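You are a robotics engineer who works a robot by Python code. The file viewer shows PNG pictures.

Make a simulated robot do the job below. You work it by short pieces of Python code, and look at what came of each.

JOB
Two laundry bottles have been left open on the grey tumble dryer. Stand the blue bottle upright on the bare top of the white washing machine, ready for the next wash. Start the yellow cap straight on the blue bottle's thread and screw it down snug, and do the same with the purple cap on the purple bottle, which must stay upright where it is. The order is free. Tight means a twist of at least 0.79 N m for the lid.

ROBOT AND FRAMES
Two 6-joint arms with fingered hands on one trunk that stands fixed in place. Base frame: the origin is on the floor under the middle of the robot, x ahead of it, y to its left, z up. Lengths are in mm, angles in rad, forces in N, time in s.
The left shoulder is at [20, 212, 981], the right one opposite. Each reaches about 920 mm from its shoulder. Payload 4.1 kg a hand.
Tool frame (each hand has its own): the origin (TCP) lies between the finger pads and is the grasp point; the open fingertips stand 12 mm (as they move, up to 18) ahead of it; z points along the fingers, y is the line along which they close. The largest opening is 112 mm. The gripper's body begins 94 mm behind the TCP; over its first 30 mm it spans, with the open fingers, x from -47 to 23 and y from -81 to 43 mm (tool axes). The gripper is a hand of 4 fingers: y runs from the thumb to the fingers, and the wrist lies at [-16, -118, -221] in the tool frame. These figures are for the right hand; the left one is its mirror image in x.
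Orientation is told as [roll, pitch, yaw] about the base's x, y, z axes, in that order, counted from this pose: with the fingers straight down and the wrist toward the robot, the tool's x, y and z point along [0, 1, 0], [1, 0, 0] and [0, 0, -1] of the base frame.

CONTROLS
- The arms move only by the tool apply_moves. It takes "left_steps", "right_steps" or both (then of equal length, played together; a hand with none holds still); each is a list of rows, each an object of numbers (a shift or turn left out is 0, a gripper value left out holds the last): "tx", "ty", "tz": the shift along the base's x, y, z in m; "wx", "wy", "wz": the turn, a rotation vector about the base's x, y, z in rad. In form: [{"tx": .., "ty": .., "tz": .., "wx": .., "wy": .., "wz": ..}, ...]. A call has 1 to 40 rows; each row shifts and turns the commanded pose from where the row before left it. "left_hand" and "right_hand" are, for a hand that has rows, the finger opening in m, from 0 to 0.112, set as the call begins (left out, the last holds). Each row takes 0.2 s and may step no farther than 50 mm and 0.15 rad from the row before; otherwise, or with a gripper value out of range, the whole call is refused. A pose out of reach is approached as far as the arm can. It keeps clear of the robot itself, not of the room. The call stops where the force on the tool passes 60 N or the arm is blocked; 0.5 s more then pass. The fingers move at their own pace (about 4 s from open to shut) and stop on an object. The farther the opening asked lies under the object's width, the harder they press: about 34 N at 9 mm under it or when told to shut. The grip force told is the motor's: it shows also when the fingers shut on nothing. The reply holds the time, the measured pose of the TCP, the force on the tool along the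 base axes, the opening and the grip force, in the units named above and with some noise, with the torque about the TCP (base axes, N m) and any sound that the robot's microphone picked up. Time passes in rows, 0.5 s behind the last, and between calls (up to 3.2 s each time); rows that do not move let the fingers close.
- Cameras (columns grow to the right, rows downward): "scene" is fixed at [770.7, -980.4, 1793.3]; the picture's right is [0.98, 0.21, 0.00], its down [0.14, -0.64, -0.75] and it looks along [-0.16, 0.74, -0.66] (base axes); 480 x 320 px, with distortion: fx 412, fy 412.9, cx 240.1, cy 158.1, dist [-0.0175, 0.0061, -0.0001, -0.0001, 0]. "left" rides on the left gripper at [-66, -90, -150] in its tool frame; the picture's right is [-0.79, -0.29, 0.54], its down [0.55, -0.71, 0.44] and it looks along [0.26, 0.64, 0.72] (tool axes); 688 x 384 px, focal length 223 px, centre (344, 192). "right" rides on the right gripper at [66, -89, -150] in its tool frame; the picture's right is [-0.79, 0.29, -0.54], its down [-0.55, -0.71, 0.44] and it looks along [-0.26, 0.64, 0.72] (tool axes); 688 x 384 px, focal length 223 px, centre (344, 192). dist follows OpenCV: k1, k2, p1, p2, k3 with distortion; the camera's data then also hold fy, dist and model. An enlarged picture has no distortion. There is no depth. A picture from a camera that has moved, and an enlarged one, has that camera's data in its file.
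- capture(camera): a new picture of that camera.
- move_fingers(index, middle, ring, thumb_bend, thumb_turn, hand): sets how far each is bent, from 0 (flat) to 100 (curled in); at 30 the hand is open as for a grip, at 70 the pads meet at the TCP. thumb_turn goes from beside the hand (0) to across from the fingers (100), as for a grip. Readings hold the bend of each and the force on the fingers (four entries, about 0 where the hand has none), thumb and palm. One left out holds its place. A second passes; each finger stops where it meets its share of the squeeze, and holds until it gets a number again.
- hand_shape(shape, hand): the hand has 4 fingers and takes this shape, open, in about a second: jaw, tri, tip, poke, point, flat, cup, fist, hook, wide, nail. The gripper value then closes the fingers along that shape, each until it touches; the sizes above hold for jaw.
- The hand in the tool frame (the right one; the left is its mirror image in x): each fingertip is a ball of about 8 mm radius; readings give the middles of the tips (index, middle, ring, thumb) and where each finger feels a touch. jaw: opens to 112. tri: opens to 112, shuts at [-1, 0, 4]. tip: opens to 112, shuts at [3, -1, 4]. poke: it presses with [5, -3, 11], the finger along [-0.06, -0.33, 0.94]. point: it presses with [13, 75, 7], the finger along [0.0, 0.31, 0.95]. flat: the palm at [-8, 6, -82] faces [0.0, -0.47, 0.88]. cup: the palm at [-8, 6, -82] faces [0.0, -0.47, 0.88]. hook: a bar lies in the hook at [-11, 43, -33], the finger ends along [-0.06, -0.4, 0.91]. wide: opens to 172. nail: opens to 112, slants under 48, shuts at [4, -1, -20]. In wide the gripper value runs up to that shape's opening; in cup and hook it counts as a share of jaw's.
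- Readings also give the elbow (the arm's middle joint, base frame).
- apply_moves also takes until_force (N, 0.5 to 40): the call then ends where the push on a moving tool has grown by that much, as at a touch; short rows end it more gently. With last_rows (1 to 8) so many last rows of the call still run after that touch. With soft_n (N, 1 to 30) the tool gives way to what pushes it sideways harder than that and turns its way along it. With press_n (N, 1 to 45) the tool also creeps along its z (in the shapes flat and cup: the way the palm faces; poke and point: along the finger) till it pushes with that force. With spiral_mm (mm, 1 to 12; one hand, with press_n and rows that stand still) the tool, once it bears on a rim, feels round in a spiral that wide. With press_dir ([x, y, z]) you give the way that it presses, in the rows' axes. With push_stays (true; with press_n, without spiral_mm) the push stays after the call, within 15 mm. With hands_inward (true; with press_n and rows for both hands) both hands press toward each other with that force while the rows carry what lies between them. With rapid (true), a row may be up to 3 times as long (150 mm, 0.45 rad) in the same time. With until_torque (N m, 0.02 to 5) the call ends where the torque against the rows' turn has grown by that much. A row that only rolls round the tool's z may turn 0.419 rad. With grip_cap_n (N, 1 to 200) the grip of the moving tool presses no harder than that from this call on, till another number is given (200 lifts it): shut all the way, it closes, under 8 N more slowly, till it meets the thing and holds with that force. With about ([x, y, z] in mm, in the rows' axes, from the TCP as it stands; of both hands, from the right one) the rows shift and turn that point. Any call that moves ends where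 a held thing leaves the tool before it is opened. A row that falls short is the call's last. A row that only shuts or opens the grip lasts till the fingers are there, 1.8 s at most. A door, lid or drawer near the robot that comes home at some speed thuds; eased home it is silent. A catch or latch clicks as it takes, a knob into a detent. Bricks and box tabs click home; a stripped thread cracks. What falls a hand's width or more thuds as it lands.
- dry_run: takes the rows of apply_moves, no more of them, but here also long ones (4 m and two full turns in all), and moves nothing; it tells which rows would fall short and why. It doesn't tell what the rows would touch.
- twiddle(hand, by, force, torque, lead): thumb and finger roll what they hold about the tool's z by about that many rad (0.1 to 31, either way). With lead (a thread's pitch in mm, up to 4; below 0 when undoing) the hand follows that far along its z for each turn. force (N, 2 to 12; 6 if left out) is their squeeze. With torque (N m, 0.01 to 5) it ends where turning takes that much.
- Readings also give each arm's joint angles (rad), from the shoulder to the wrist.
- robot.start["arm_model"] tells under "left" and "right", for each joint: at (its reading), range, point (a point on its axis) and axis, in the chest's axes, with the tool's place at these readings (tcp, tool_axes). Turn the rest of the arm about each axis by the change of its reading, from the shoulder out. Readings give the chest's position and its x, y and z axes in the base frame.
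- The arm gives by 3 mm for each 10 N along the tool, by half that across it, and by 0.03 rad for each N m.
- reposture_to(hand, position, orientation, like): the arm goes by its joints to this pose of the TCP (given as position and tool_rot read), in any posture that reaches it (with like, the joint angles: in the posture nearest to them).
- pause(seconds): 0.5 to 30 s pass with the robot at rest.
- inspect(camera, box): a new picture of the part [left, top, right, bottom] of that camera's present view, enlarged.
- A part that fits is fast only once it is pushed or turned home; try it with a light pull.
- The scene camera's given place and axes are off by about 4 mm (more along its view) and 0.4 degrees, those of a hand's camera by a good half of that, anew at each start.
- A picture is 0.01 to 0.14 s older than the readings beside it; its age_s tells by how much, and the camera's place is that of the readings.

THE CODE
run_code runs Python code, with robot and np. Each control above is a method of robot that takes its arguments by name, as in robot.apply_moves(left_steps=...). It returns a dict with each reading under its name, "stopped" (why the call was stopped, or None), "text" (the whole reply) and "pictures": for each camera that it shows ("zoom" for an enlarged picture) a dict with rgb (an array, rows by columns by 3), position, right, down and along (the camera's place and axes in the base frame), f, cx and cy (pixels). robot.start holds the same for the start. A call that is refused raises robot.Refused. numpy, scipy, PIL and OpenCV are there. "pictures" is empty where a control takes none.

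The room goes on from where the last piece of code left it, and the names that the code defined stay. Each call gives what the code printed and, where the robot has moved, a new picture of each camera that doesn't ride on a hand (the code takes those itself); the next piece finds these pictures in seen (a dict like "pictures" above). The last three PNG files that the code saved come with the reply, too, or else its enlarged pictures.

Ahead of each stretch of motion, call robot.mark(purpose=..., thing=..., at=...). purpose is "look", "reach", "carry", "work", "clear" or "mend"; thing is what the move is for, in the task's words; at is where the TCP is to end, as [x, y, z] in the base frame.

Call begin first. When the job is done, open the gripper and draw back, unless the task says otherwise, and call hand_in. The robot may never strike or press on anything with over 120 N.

Request:
begin()

```text
The code runs in /workdir/runs/start0.
time: 0.0
left_position: [321.4, 5.2, 1288.6]
left_tool_rot: [0.001, 0.001, -0.369]
left_contact_force: [0.3, 0.0, -0.5]
left_ft_torque: [-0.02, 0.01, -0.01]
left_opening: 111.7
left_grasp_force: 0.0
left_shape: jaw
left_bend: [30.0, 30.0, 30.0, 30.0, 97.0]
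left_finger forces: [0.0, 0.1, 0.0, 0.0, 0.0, 0.0]
left_fingertips: [[-11.6, 63.1, 4.4], [10.6, 64.1, 4.2], [33.1, 63.5, -0.7], [0.0, -64.1, 2.3]]
left_joint angles: [-1.161, 0.159, 0.0, 1.363, -0.579, 1.45, 0.705]
left_elbow: [57.5, 254.9, 1350.0]
right_position: [327.9, -373.5, 1257.1]
right_tool_rot: [0.001, 0.0, -0.367]
right_contact_force: [0.4, -0.2, 0.6]
right_ft_torque: [-0.02, 0.0, -0.01]
right_opening: 111.8
right_grasp_force: 0.0
right_shape: jaw
right_bend: [30.0, 30.0, 30.0, 30.0, 97.0]
right_finger forces: [0.0, 0.0, 0.1, 0.0, 0.0, 0.0]
right_fingertips: [[11.4, 62.2, 3.5], [-11.2, 64.6, 3.6], [-34.0, 63.5, 0.3], [0.0, -63.8, 1.8]]
right_joint angles: [-0.457, -0.264, 0.0, 1.59, -0.749, 1.449, 0.663]
right_elbow: [-34.7, -363.7, 1317.4]
chest position: [0.2, -0.6, 981.9]
chest axes: [[1.0, 0.0, 0.0], [0.0, 1.0, 0.0], [0.0, 0.0, 1.0]]
at 0 s; pictures: scene
```

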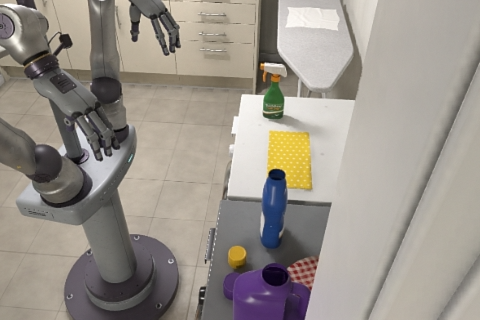

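```python
from PIL import Image
import json
print(robot.start.keys())
print(robot.start['arm_model'])
def save(p,n,s=1):
    im=Image.fromarray(np.asarray(p['rgb']).astype('uint8'))
    if s!=1: im=im.resize((int(im.width*s),int(im.height*s)),Image.LANCZOS)
    im.save(n)
L=robot.capture(camera='left'); R=robot.capture(camera='right')
print(L['text'])
L0=L['pictures']['left'];R0=R['pictures']['right']
S0=robot.start['pictures']['scene']
print({k:v for k,v in R0.items() if k!='rgb'})
print({k:v for k,v in S0.items() if k!='rgb'})
save(L0,'l.png',2);save(R0,'r.png',2);save(S0,'s.png',3)
```

```text
dict_keys(['stopped', 'text', 'time', 'left_position', 'left_tool_rot', 'left_contact_force', 'left_ft_torque', 'left_opening', 'left_grasp_force', 'left_shape', 'left_bend', 'left_finger forces', 'left_fingertips', 'left_joint angles', 'left_elbow', 'right_position', 'right_tool_rot', 'right_contact_force', 'right_ft_torque', 'right_opening', 'right_grasp_force', 'right_shape', 'right_bend', 'right_finger forces', 'right_fingertips', 'right_joint angles', 'right_elbow', 'chest position', 'chest axes', 'pictures', 'arm_model'])
{'left': {'at': [-1.16029, 0.15917, 0.0, 1.36275, -0.5791, 1.45072, 0.70494], 'range': [[-2.25147, 2.25147], [-1.46608, 2.05949], [0.0, 0.0], [0.03491, 2.56563], [-2.86234, 2.86234], [-2.00713, 2.00713], [-3.00197, 3.00197]], 'point': [[20.0, 156.6, -151.4], [20.0, 211.9, 0.0], [27.1, 234.5, 109.1], [57.9, 254.2, 369.7], [93.0, 192.4, 435.5], [216.5, 64.1, 528.6], [255.8, 49.0, 472.8]], 'axis': [[0.0, 0.3429, 0.9394], [0.9169, 0.3749, -0.1369], [0.0, 0.0, 0.0], [0.9169, 0.3749, -0.1369], [-0.3987, 0.8436, -0.3598], [0.7568, 0.5242, 0.3905], [-0.562, 0.2168, 0.7982]], 'slides': [False, False, False, False, False, False, False], 'tcp': [321.0, 6.2, 307.4],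 'tool_axes': [[0.3601, 0.9329, 0.0002], [0.9329, -0.3601, 0.0007], [0.0007, -0.0001, -1.0]]}, 'right': {'at': [-0.45763, -0.26302, 0.0, 1.58965, -0.74892, 1.44932, 0.66305], 'range': [[-2.25147, 2.25147], [-1.46608, 2.05949], [0.0, 0.0], [0.03491, 2.56563], [-2.86234, 2.86234], [-2.00713, 2.00713], [-3.00197, 3.00197]], 'point': [[20.0, -156.6, -151.4], [20.0, -211.9, 0.0], [-6.0, -260.9, 96.9], [-35.3, -364.0, 337.2], [35.0, -351.0, 402.6], [212.2, -347.0, 497.2], [251.5, -362.1, 441.3]], 'axis': [[0.0, 0.3429, -0.9394], [-0.4418, 0.8427, 0.3076], [0.0, 0.0, 0.0], [-0.4418, 0.8427, 0.3076], [0.8705, 0.3198, 0.3741], [-0.1759, 0.9121, -0.3704], [0.5617, -0.216, -0.7986]], 'slides': [False, False, False, False, False, False, False], 'tcp': [328.5, -374.0, 275.8], 'tool_axes': [[0.3589, 0.9334, 0.0], [0.9334, -0.3589, 0.0], [0.0, 0.0, -1.0]]}}
taken
{'position': array([ 268.7, -280.6, 1406.1]), 'right': array([-0.0168, -0.8428,  0.538 ]), 'down': array([-0.8614, -0.261 , -0.4358]), 'along': array([ 0.5077, -0.4708, -0.7216]), 'f': 222.9, 'cx': 344.0, 'cy': 192.0, 'age_s': 0.107}
{'position': array([ 770.7, -980.4, 1793.3]), 'right': array([0.9769, 0.2137, 0.    ]), 'down': array([ 0.1405, -0.6422, -0.7536]), 'along': array([-0.1611,  0.7361, -0.6574]), 'f': 412.0, 'cx': 240.1, 'cy': 158.1, 'fy': 412.9, 'dist': array([-0.0175,  0.0061, -0.0001, -0.0001,  0.    ]), 'model': 'radial', 'age_s': 0.08}
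at 0 s; pictures: l.png, r.png, s.png
```

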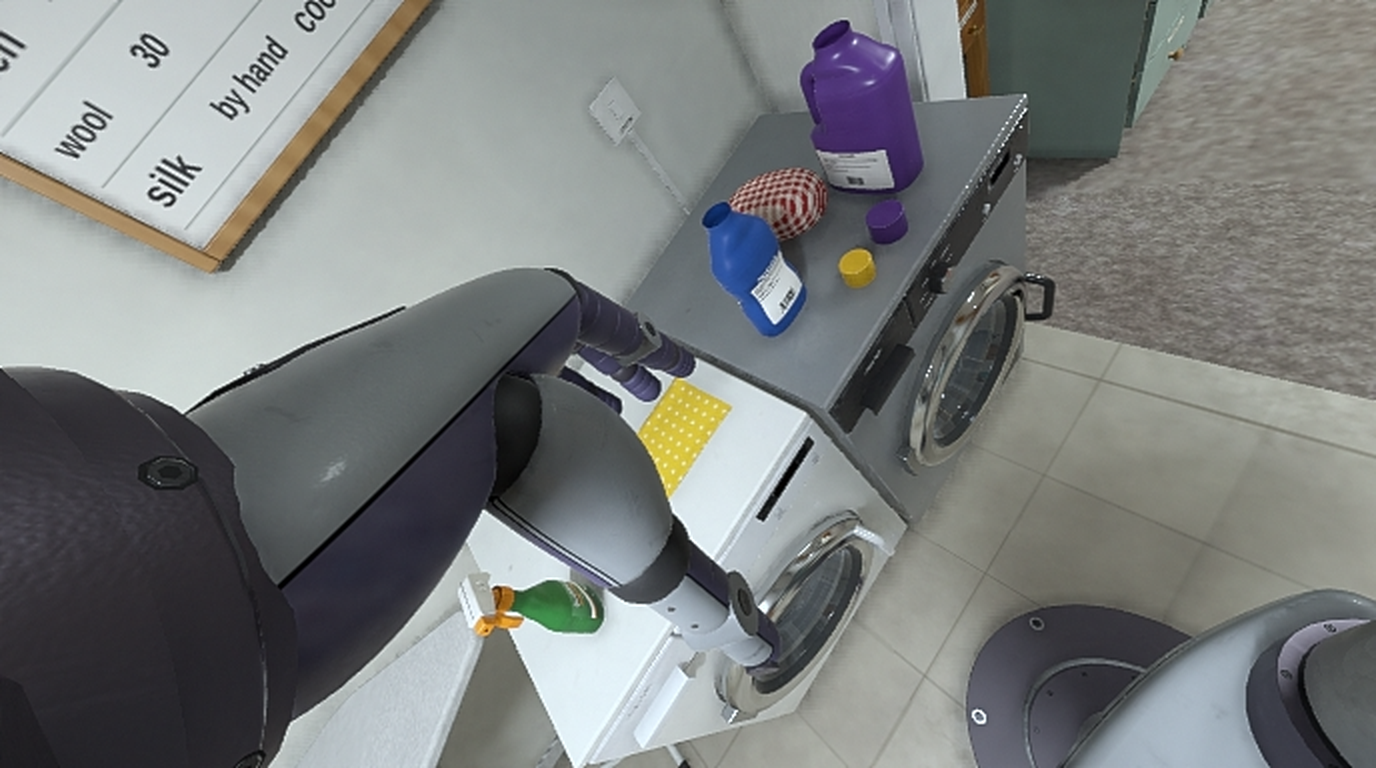

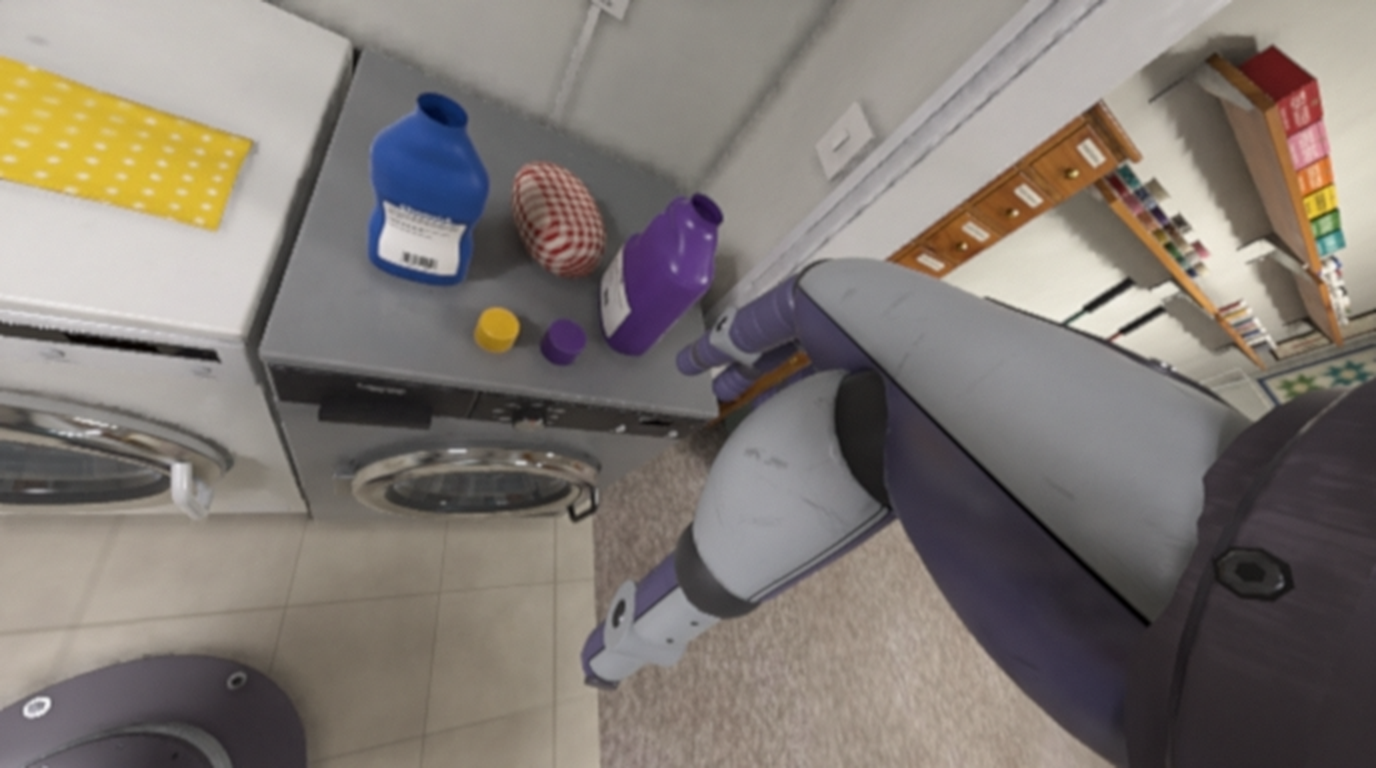

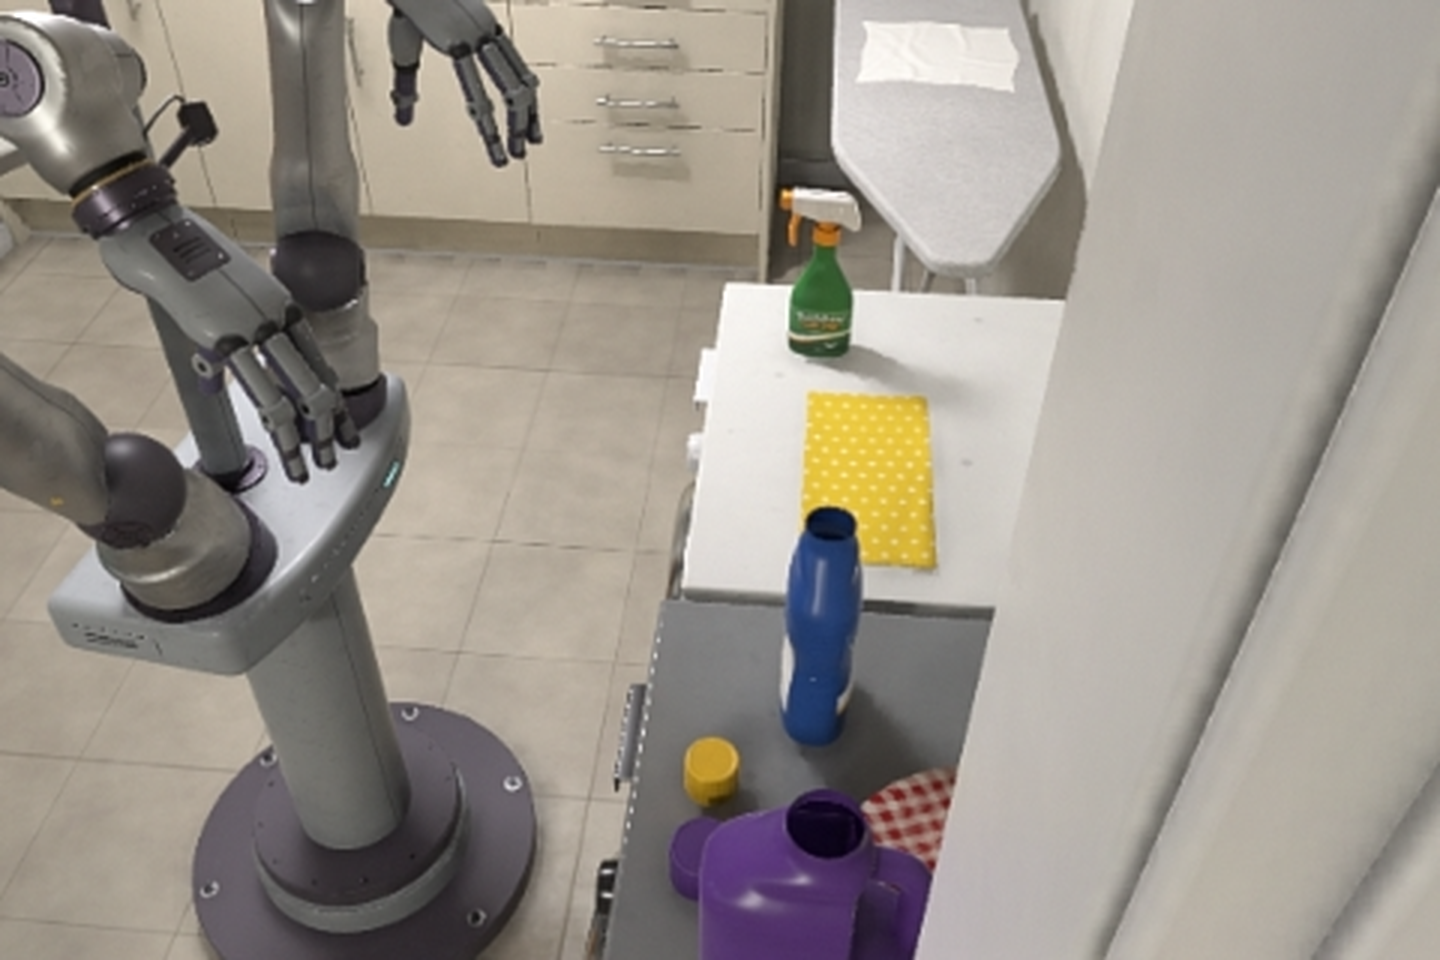

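```python
def zoom(cam,box,n=None):
    r=robot.inspect(camera=cam,box=box); p=r['pictures']['zoom']
    if n: save(p,n)
    print(cam,box,p['rgb'].shape,{k:v for k,v in p.items() if k!='rgb'})
    return p
Zs=zoom('scene',[200,160,340,320],'zs.png')
Zl=zoom('left',[330,0,490,180],'zl.png')
Zr=zoom('right',[170,30,380,200],'zr.png')
```

```text
scene [200, 160, 340, 320] (320, 480, 3) {'position': array([ 770.7, -980.4, 1793.3]), 'right': array([0.9769, 0.2137, 0.    ]), 'down': array([ 0.1405, -0.6422, -0.7536]), 'along': array([-0.1611,  0.7361, -0.6574]), 'f': 822.6, 'cx': 179.9, 'cy': -3.9, 'age_s': 0.08}
left [330, 0, 490, 180] (384, 688, 3) {'position': array([ 214.1,  -23.8, 1438.2]), 'right': array([-0.5518, -0.6374, -0.5378]), 'down': array([-0.4634,  0.7704, -0.4377]), 'along': array([ 0.6934,  0.0077, -0.7206]), 'f': 475.5, 'cx': 203.2, 'cy': 409.6, 'age_s': 0.095}
right [170, 30, 380, 200] (384, 688, 3) {'position': array([ 268.7, -280.6, 1406.1]), 'right': array([-0.0168, -0.8428,  0.538 ]), 'down': array([-0.8614, -0.261 , -0.4358]), 'along': array([ 0.5077, -0.4708, -0.7216]), 'f': 503.5, 'cx': 499.9, 'cy': 365.9, 'age_s': 0.107}
at 0 s; pictures: zs.png, zl.png, zr.png
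```

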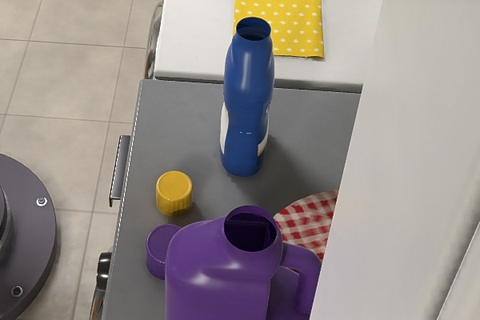

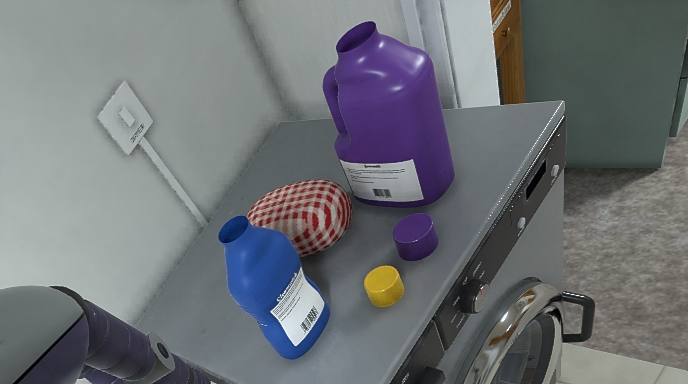

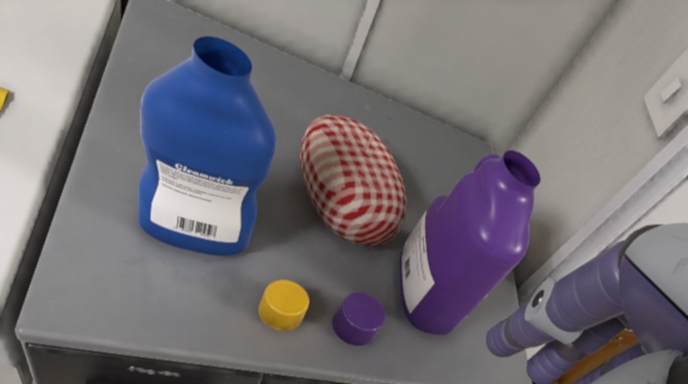

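```python
import cv2
from scipy.spatial.transform import Rotation as Rot
from scipy.optimize import least_squares
np.set_printoptions(precision=3,suppress=True)
def ray(p,u,v):
    x=(u-p['cx'])/p['f'];y=(v-p['cy'])/p.get('fy',p['f'])
    if 'dist' in p:
        k=p['dist'];x0,y0=x,y
        for _ in range(8):
            r2=x*x+y*y;d=1+k[0]*r2+k[1]*r2*r2
            x=x0/d;y=y0/d
    d=p['along']+x*p['right']+y*p['down']
    return np.array(p['position'],float),d/np.linalg.norm(d)
def proj(p,X):
    X=np.atleast_2d(X)-p['position']
    z=X@p['along'];x=X@p['right']/z;y=X@p['down']/z
    if 'dist' in p:
        k=p['dist'];r2=x*x+y*y;d=1+k[0]*r2+k[1]*r2*r2;x=x*d;y=y*d
    return np.c_[x*p['f']+p['cx'],y*p.get('fy',p['f'])+p['cy']]
def tri(obs):
    A=np.zeros((3,3));b=np.zeros(3);rs=[]
    for p,u,v in obs:
        o,d=ray(p,u,v);M=np.eye(3)-np.outer(d,d);A+=M;b+=M@o;rs.append((o,M))
    X=np.linalg.solve(A,b)
    return X,[round(float(np.linalg.norm(M@(X-o))),1) for o,M in rs]
def onz(p,u,v,z):
    o,d=ray(p,u,v);return o+d*(z-o[2])/d[2]
print('blue neck',tri([(Zs,253.5,28),(Zl,234,229),(Zr,222,56)]))
print('purple neck',tri([(Zs,251,229),(Zl,356,36),(Zr,521,168)]))
print('yellow cap top',tri([(Zs,174,185),(Zl,382,279),(Zr,286,297)]))
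print('purple cap top',tri([(Zs,167,241),(Zl,413,229),(Zr,363,311)]))
print('dryer corner FL',tri([(Zs,142,80),(Zr,17,333),(L0,829/2,411/2)]))
print('dryer corner FR',tri([(Zl,564,100),(R0,718/2,415/2)]))
print('dryer corner BR',tri([(Zl,278,122),(Zr,490,142)]))
print('cloth corner',tri([(L0,731/2,407/2),(R0,217/2,229/2)]))
print('cloth corner2',tri([(Zs,325,56),(R0,252/2,141/2)]))
print('washer FR',tri([(S0,683/3,588/3),(R0,245/2,335/2),(L0,806/2,413/2)]))
```

```text
blue neck (array([ 704.53 , -218.974, 1088.329]), [9.1, 3.7, 5.5])
purple neck (array([ 748.147, -515.773, 1101.546]), [10.6, 4.1, 6.6])
yellow cap top (array([ 630.089, -329.991,  888.02 ]), [11.8, 4.6, 7.3])
purple cap top (array([ 641.543, -417.443,  892.102]), [12.1, 5.3, 6.9])
dryer corner FL (array([ 529.142, -121.12 ,  848.23 ]), [9.1, 7.2, 2.7])
dryer corner FR (array([ 614.672, -703.197,  851.829]), [0.0, 0.0])
dryer corner BR (array([1162.162, -620.107,  863.369]), [2.5, 2.5])
cloth corner (array([666.741, -34.029, 855.481]), [0.8, 0.8])
cloth corner2 (array([801.201, -17.824, 858.323]), [6.2, 6.2])
washer FR (array([ 547.732, -101.682,  852.887]), [11.3, 4.2, 7.4])
at 0 s; pictures: none, as the robot has not moved
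```

```python
SZ={'scene':(480,320),'left':(688,384),'right':(688,384)}
def zat(cam,u,v,k=6):
    W,H=SZ[cam];w=W/k;h=H/k
    l=min(max(u-w/2,0),W-w);t=min(max(v-h/2,0),H-h)
    box=[int(round(l)),int(round(t)),int(round(l))+int(round(w)),int(round(t))+int(round(h))]
    box[2]=min(box[2],W);box[3]=min(box[3],H)
    return robot.inspect(camera=cam,box=box)['pictures']['zoom']
def mosaic(cam,base,box,k=6):
    # hi-res undistorted mosaic of region box (orig px)
    W,H=SZ[cam];w=W/k;h=H/k
    l,t,r,b=box
    f=base['f']*k;cx=(base['cx']-l)*k;cy=(base['cy']-t)*k
    OW,OH=int((r-l)*k),int((b-t)*k)
    acc=np.zeros((OH,OW,3));wt=np.zeros((OH,OW))
    nx=max(1,int(np.ceil((r-l-w)/(w*0.9)))+1);ny=max(1,int(np.ceil((b-t-h)/(h*0.9)))+1)
    P=[]
    for u in (np.linspace(l+w/2,r-w/2,nx) if nx>1 else [(l+r)/2]):
        for v in (np.linspace(t+h/2,b-h/2,ny) if ny>1 else [(t+b)/2]):
            p=zat(cam,u,v,k);P.append(p)
            s=f/p['f']
            M=np.array([[s,0,cx-s*p['cx']+0.5*s-0.5],[0,s,cy-s*p['cy']+0.5*s-0.5]])
            im=cv2.warpAffine(p['rgb'].astype(np.float32),M,(OW,OH),flags=cv2.INTER_LINEAR)
            m=cv2.warpAffine(np.ones(p['rgb'].shape[:2],np.float32),M,(OW,OH),flags=cv2.INTER_LINEAR)
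            acc+=im;wt+=m
    out=dict(P[0]);out['rgb']=(acc/np.maximum(wt,1e-6)[...,None]).clip(0,255).astype('uint8')
    out['position']=np.mean([p['position'] for p in P],0)
    out['f']=f;out['cx']=cx;out['cy']=cy
    return out
MS=mosaic('scene',S0,[195,150,335,320]);ML=mosaic('left',L0,[335,0,525,220]);MR=mosaic('right',R0,[120,20,370,215])
save(MS,'ms.png');save(ML,'ml.png');save(MR,'mr.png')
for m in (MS,ML,MR): print({k:v for k,v in m.items() if k!='rgb'},m['rgb'].shape)
```

```text
{'position': array([ 770.7, -980.4, 1793.3]), 'right': array([0.977, 0.214, 0.   ]), 'down': array([ 0.141, -0.642, -0.754]), 'along': array([-0.161,  0.736, -0.657]), 'f': 2472.0, 'cx': 270.59999999999997, 'cy': 48.599999999999966, 'age_s': 0.08} (1020, 840, 3)
{'position': array([ 214.1,  -23.8, 1438.2]), 'right': array([-0.552, -0.637, -0.538]), 'down': array([-0.463,  0.77 , -0.438]), 'along': array([ 0.693,  0.008, -0.721]), 'f': 1337.4, 'cx': 54.0, 'cy': 1152.0, 'age_s': 0.095} (1320, 1140, 3)
{'position': array([ 268.7, -280.6, 1406.1]), 'right': array([-0.017, -0.843,  0.538]), 'down': array([-0.861, -0.261, -0.436]), 'along': array([ 0.508, -0.471, -0.722]), 'f': 1337.4, 'cx': 1344.0, 'cy': 1032.0, 'age_s': 0.107} (1170, 1500, 3)
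at 0 s; pictures: ms.png, ml.png, mr.png
```

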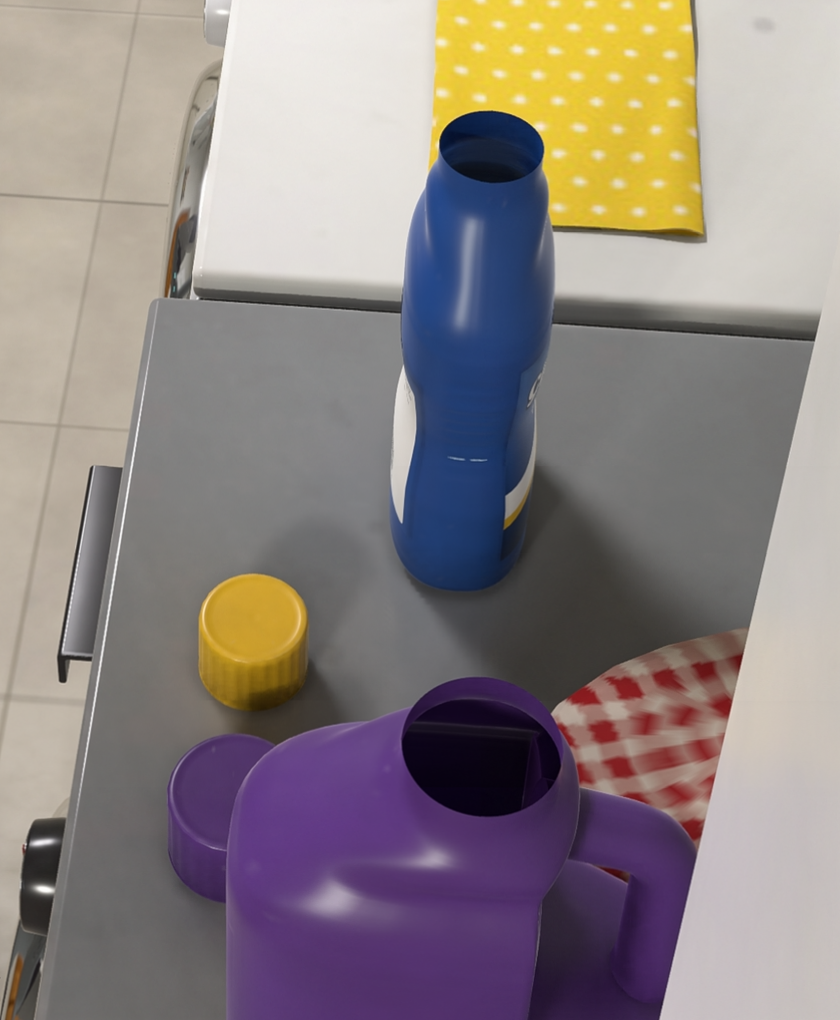

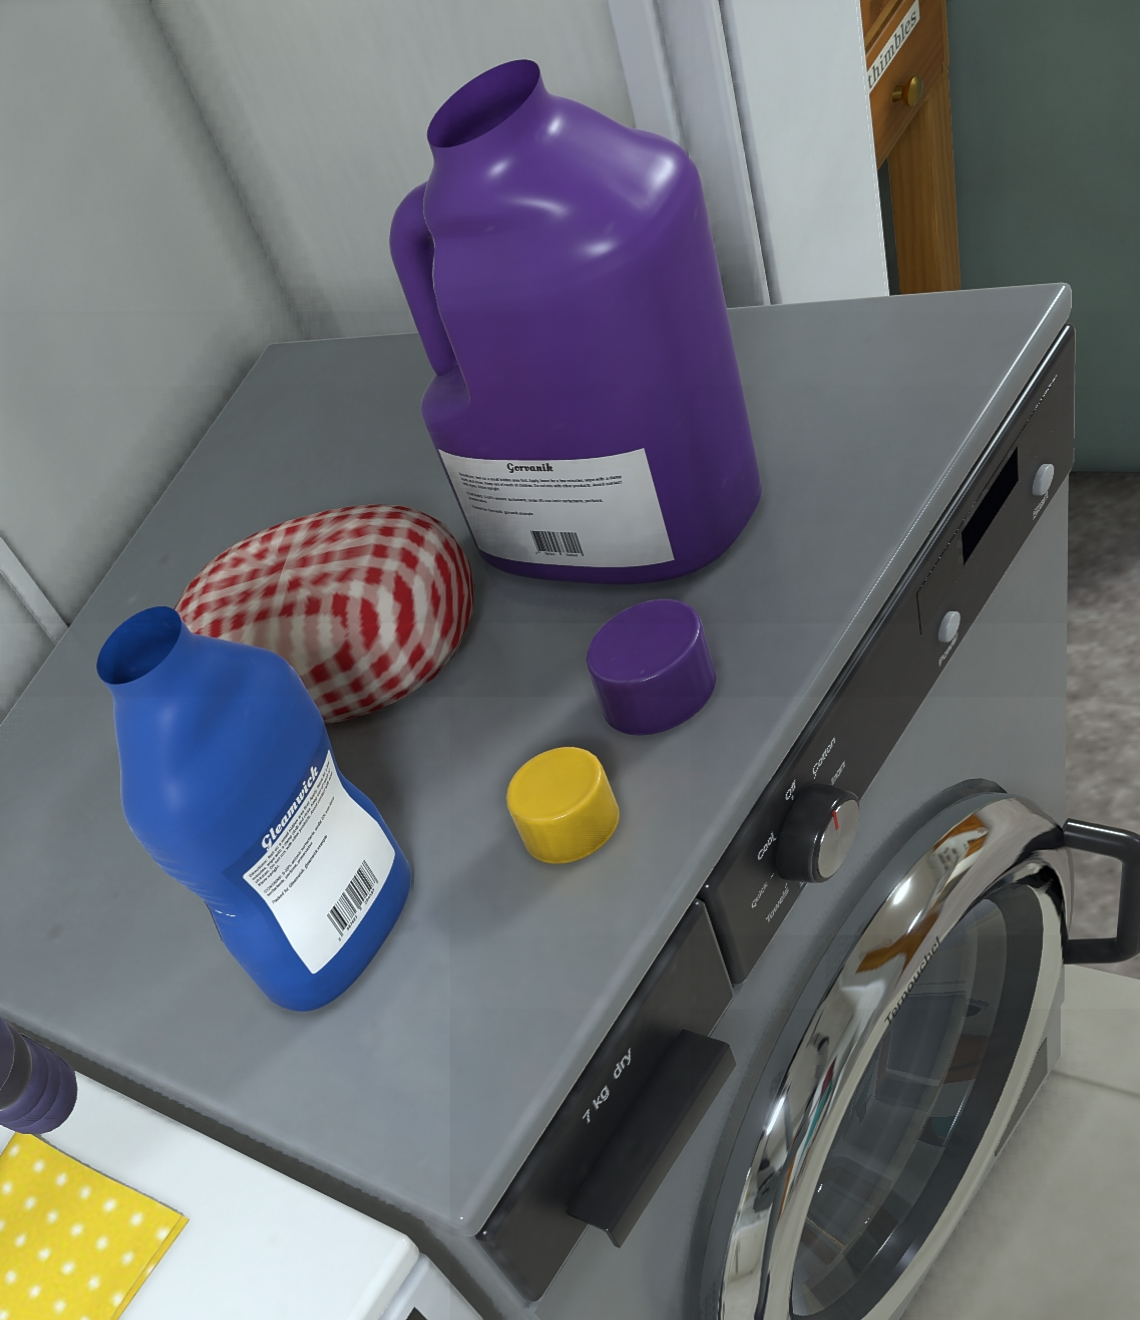

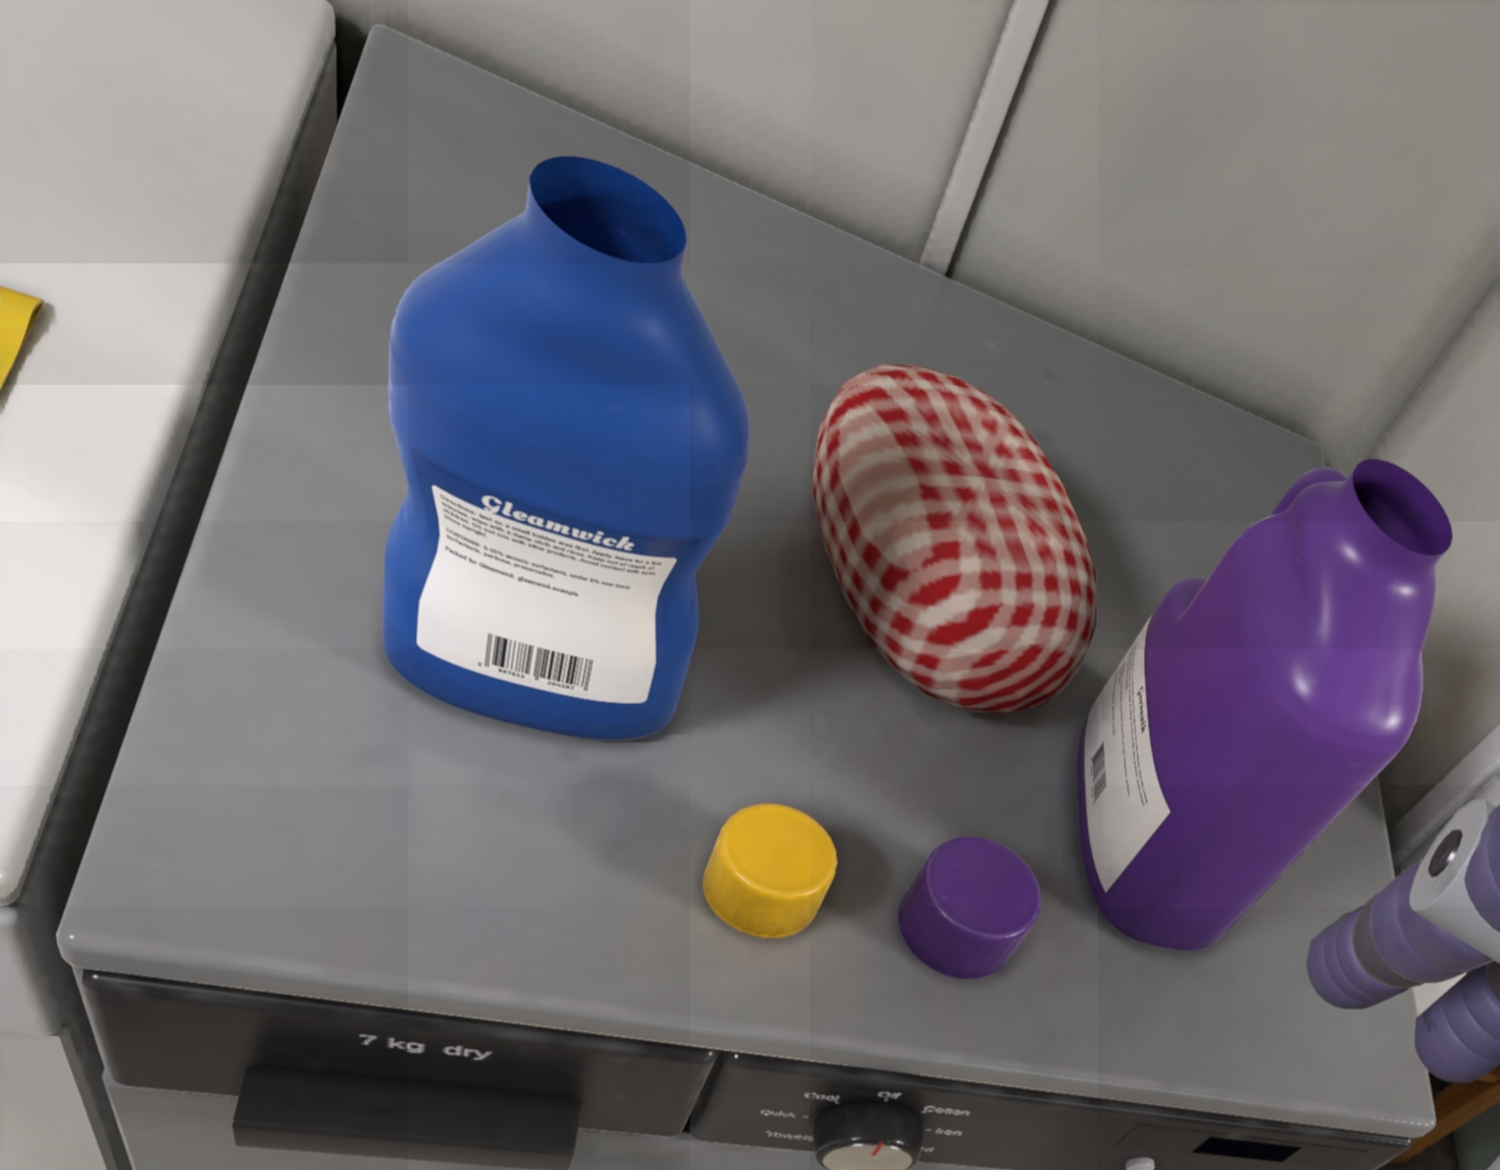

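```python
def corr(p,c):
    # c: 6-vector in camera axes (shift mm, rotvec)
    B=np.c_[p['right'],p['down'],p['along']]
    U,_,Vt=np.linalg.svd(B);B=U@Vt
    q=dict(p);q['position']=p['position']+B@c[:3];B2=B@Rot.from_rotvec(c[3:]).as_matrix()
    q['right'],q['down'],q['along']=B2.T
    return q
views={'S':(MS,'scene'),'L':(ML,'left'),'R':(MR,'right')}
pts={
 'bl_TL':{'L':(243,873),'R':(432,486)},'bl_TR':{'L':(329,750),'R':(676,558)},'bl_BL':{'L':(313,973),'R':(417,644)},'bl_BR':{'L':(394,868),'R':(646,702)},
 'pl_TR':{'L':(644,448),'R':(1170,811)},'pl_BR':{'L':(674,560),'R':(1107,892)},
 'dFL':{'L':(462,1218),'R':(70,937),'S':(158,302)},
 'dFR':{'L':(1063,291),'R':(1425,1123)},
 'hnd1':{'L':(568,1211),'R':(247,1067),'S':(123,467)},
 'cl1':{'L':(188,1219),},
 'knob':{'L':(836,830),'R':(875,1155)},
}
pts.pop('cl1')
circ={
 'bn':{'S':[(439,146),(544,148),(492,111),(492,183)],'L':[(97,665),(112,684),(150,673),(181,625),(163,606),(120,624)],'R':[(529,182),(568,156),(640,179),(686,238),(650,263),(575,238)]},
 'pn':{'S':[(402,745),(561,749),(481,677),(483,817)],'L':[(427,135),(442,148),(500,124),(540,73),(525,59),(470,80)],'R':[(1352,478),(1371,460),(1420,481),(1452,535),(1433,556),(1385,534)]},
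}
X0={k:tri([(views[v][0],*uv) for v,uv in o.items()])[0] for k,o in pts.items()}
C0={'bn':np.array([704,-219,1088,21.]),'pn':np.array([748,-516,1101,25.])}
cams=['scene','left','right']
def BA(views,pts,circ,X0,C0,sig=1.5,verbose=True):
    pk=list(pts);ck=list(circ);vk=[v for v in views if views[v][1]!='scene']
    x0=np.r_[np.zeros(18),np.zeros(6*len(vk)),np.concatenate([X0[k] for k in pk]),np.concatenate([C0[k] for k in ck])]
    def unpack(x):
        cc={c:x[6*i:6*i+6] for i,c in enumerate(cams)};o=18
        vv={v:x[o+6*i:o+6*i+6] for i,v in enumerate(vk)};o+=6*len(vk)
        X={k:x[o+3*i:o+3*i+3] for i,k in enumerate(pk)};o+=3*len(pk)
        C={k:x[o+4*i:o+4*i+4] for i,k in enumerate(ck)}
        return cc,vv,X,C
    def res(x,lab=None):
        cc,vv,X,C=unpack(x);r=[]
        V={v:corr(p,cc[c]+vv.get(v,0)) for v,(p,c) in views.items()}
        for c in cams:
            s=np.array([4,4,6,.007,.007,.007]) if c=='scene' else np.array([2.2,2.2,3,.004,.004,.004])
            r+=list(cc[c]/s)
        for v in vk: r+=list(vv[v]/np.array([.4,.4,.4,.001,.001,.001]))
        for k in pk:
            for v,uv in pts[k].items():
                e=(proj(V[v],X[k])[0]-uv)/(sig*(3 if k[0] in 'dh' else 1));r+=list(e)
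                if lab is not None: lab.append((k,v,np.round(e*sig,1)))
        for k in ck:
            for v,L_ in circ[k].items():
                es=[]
                th=np.linspace(0,2*np.pi,181)
                P=proj(V[v],C[k][:3]+C[k][3]*np.c_[np.cos(th),np.sin(th),0*th])
                for uv in L_:
                    i=np.argmin(((P[:-1]+P[1:])/2-uv).__pow__(2).sum(1));t=P[i+1]-P[i];t/=np.linalg.norm(t)
                    d=np.array(uv)-P[i];es.append((t[0]*d[1]-t[1]*d[0])/sig*min(1,np.sqrt(6/len(L_))))
                r+=es
                if lab is not None: lab.append((k,v,np.round(np.array(es)*sig,1) if len(es)<9 else round(float(np.sqrt(np.sum(np.square(es))/6)*sig),2)))
        return np.array(r)
    s=least_squares(res,x0,x_scale='jac',loss='soft_l1',f_scale=2)
    lab=[];res(s.x,lab)
    if verbose:
        for l in lab: print(l)
    cov=np.linalg.inv(s.jac.T@s.jac);sd=unpack(np.sqrt(np.diag(cov)))
    return unpack(s.x),sd
(cc,vv,X,C),sd=BA(views,pts,circ,X0,C0)
print(cc);print(X);print(C,sd[3])
VS,VL,VR=[corr(views[v][0],cc[views[v][1]]+vv.get(v,0)) for v in 'SLR']
```

```text
('bl_TL', 'L', array([1.7, 1.2]))
('bl_TL', 'R', array([ 0.4, -1.4]))
('bl_TR', 'L', array([-0.2, -0.2]))
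('bl_TR', 'R', array([-0.1,  0.2]))
('bl_BL', 'L', array([0.4, 0.3]))
('bl_BL', 'R', array([ 0.1, -0.4]))
('bl_BR', 'L', array([-4.3, -2.1]))
('bl_BR', 'R', array([-0.6,  3.6]))
('pl_TR', 'L', array([-0.2, -0.1]))
('pl_TR', 'R', array([-0.1,  0.2]))
('pl_BR', 'L', array([-0., -0.]))
('pl_BR', 'R', array([-0.,  0.]))
('dFL', 'L', array([-0. ,  0.3]))
('dFL', 'R', array([ 0. , -0.5]))
('dFL', 'S', array([-0.6,  0.4]))
('dFR', 'L', array([0.1, 0.1]))
('dFR', 'R', array([ 0. , -0.1]))
('hnd1', 'L', array([ 1. , -0.3]))
('hnd1', 'R', array([-0. ,  0.7]))
('hnd1', 'S', array([ 2. , -0.9]))
('knob', 'L', array([0.7, 0.4]))
('knob', 'R', array([ 0.1, -0.8]))
('bn', 'S', array([-0.2,  0.3,  0.3,  0.1]))
('bn', 'L', array([-1. , -0.2,  1.2, -0.2,  0.4,  0.7]))
('bn', 'R', array([ 0.6, -0.6, -0. , -0.1, -0. , -0.9]))
('pn', 'S', array([-0.7, -1. ,  0.3,  0.5]))
('pn', 'L', array([ 0.1,  0.7,  0.2, -0.3,  0.3,  0.8]))
('pn', 'R', array([ 0.5, -0.6,  0.5,  0.1,  0.1, -0.1]))
{'scene': array([ 3.161, -1.553,  3.322,  0.003,  0.01 , -0.008]), 'left': array([ 0.125,  0.549, -2.095,  0.001,  0.   ,  0.001]), 'right': array([ 0.676,  0.246,  2.126, -0.003,  0.   ,  0.001])}
{'bl_TL': array([ 679.564, -183.926,  974.944]), 'bl_TR': array([ 692.61 , -261.126,  972.082]), 'bl_BL': array([ 680.015, -181.97 ,  886.182]), 'bl_BR': array([ 705.404, -263.214,  864.556]), 'pl_TR': array([ 684.005, -486.055,  944.481]), 'pl_BR': array([ 685.775, -487.767,  866.977]), 'dFL': array([ 539.559, -120.483,  847.988]), 'dFR': array([ 610.485, -696.135,  853.535]), 'hnd1': array([ 535.472, -168.162,  773.147]), 'knob': array([ 552.579, -413.198,  781.673])}
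{'bn': array([ 712.951, -218.67 , 1086.166,   21.906]), 'pn': array([ 752.074, -515.666, 1101.842,   25.866])} {'bn': array([3.919, 2.219, 3.53 , 0.224]), 'pn': array([3.645, 2.92 , 3.263, 0.239])}
at 0 s; pictures: none, as the robot has not moved
```

```python
def mask(p,col):
    h=cv2.cvtColor(np.ascontiguousarray(p['rgb'].astype('uint8')),cv2.COLOR_RGB2HSV).astype(int)
    H,S,V=h[...,0],h[...,1],h[...,2]
    if col=='y': m=(H>15)&(H<32)&(S>140)
    if col=='b': m=(H>100)&(H<118)&(S>120)
    if col=='p': m=(H>125)&(H<150)&(S>105)
    return m.astype('uint8')
def contour(p,col,seed):
    m=mask(p,col);m=cv2.morphologyEx(m,cv2.MORPH_CLOSE,np.ones((3,3),'uint8'))
    cs,_=cv2.findContours(m,cv2.RETR_EXTERNAL,cv2.CHAIN_APPROX_NONE)
    for c in cs:
        if cv2.pointPolygonTest(c,(float(seed[0]),float(seed[1])),False)>0: return c[:,0,:].astype(float)
from scipy.spatial import ConvexHull
TH=np.linspace(0,2*np.pi,90,endpoint=False);CI=np.c_[np.cos(TH),np.sin(TH),0*TH]
def cylpts(x,y,z0,z1,r,ch=2.5):
    return np.r_[np.array([x,y,z0])+r*CI,np.array([x,y,z1-ch])+r*CI,np.array([x,y,z1-ch*.3])+(r-ch*.3)*CI,np.array([x,y,z1])+(r-ch)*CI]
def hulld(P,Q):
    e=ConvexHull(P).equations;return (Q@e[:,:2].T+e[:,2]).max(1)
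cy=[(VS,contour(VS,'y',(254,620))),(VL,contour(VL,'y',(560,790))),(VR,contour(VR,'y',(770,860)))]
cp=[(VS,np.array([(232,734),(167,800),(168,850),(190,888),(180,762),(215,899)]*20,float)),(VL,contour(VL,'p',(650,660))),(VR,contour(VR,'p',(970,900)))]
for nm,cs,x0 in (('yellow',cy,[635,-330,850,888,25]),('purple',cp,[645,-417,850,892,29])):
    s=least_squares(lambda x:np.concatenate([hulld(proj(v,cylpts(*x)),c[::4]) for v,c in cs]),x0,loss='soft_l1')
    print(nm,s.x,np.std(s.fun))
def topmap(p,z,xr=(450,1200),yr=(-750,600),s=1.0):
    xs=np.arange(xr[1],xr[0],-s);ys=np.arange(yr[1],yr[0],-s)
    G=np.stack(np.meshgrid(xs,ys,indexing='ij'),-1);P=np.c_[G.reshape(-1,2),np.full(G.shape[0]*G.shape[1],z)]
    uv=proj(p,P).reshape(G.shape[0],G.shape[1],2).astype('float32')
    im=cv2.remap(np.ascontiguousarray(p['rgb'].astype('uint8')),uv[...,0],uv[...,1],cv2.INTER_CUBIC)
    for x in range(int(np.ceil(xr[0]/100))*100,xr[1],100):
        r=int((xr[1]-x)/s);cv2.line(im,(0,r),(im.shape[1],r),(255,0,0),1);cv2.putText(im,str(x),(2,r-2),0,.5,(255,0,0),1)
    for y in range(int(np.ceil(yr[0]/100))*100,yr[1],100):
        c=int((yr[1]-y)/s);cv2.line(im,(c,0),(c,im.shape[0]),(255,0,0),1);cv2.putText(im,str(y),(c+2,14),0,.5,(255,0,0),1)
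    return im
S0c=corr(S0,cc['scene']);L0c=corr(L0,cc['left']);R0c=corr(R0,cc['right'])
Image.fromarray(topmap(S0c,851)).save('t1.png');Image.fromarray(topmap(L0c,851)).save('t2.png');Image.fromarray(topmap(R0c,851)).save('t3.png')
```

```text
yellow [ 637.054 -329.516  850.358  886.756   23.836] 1.0860204964357116
purple [ 648.183 -418.204  849.736  892.01    26.62 ] 1.3156686531694668
at 0 s; pictures: t1.png, t2.png, t3.png
```

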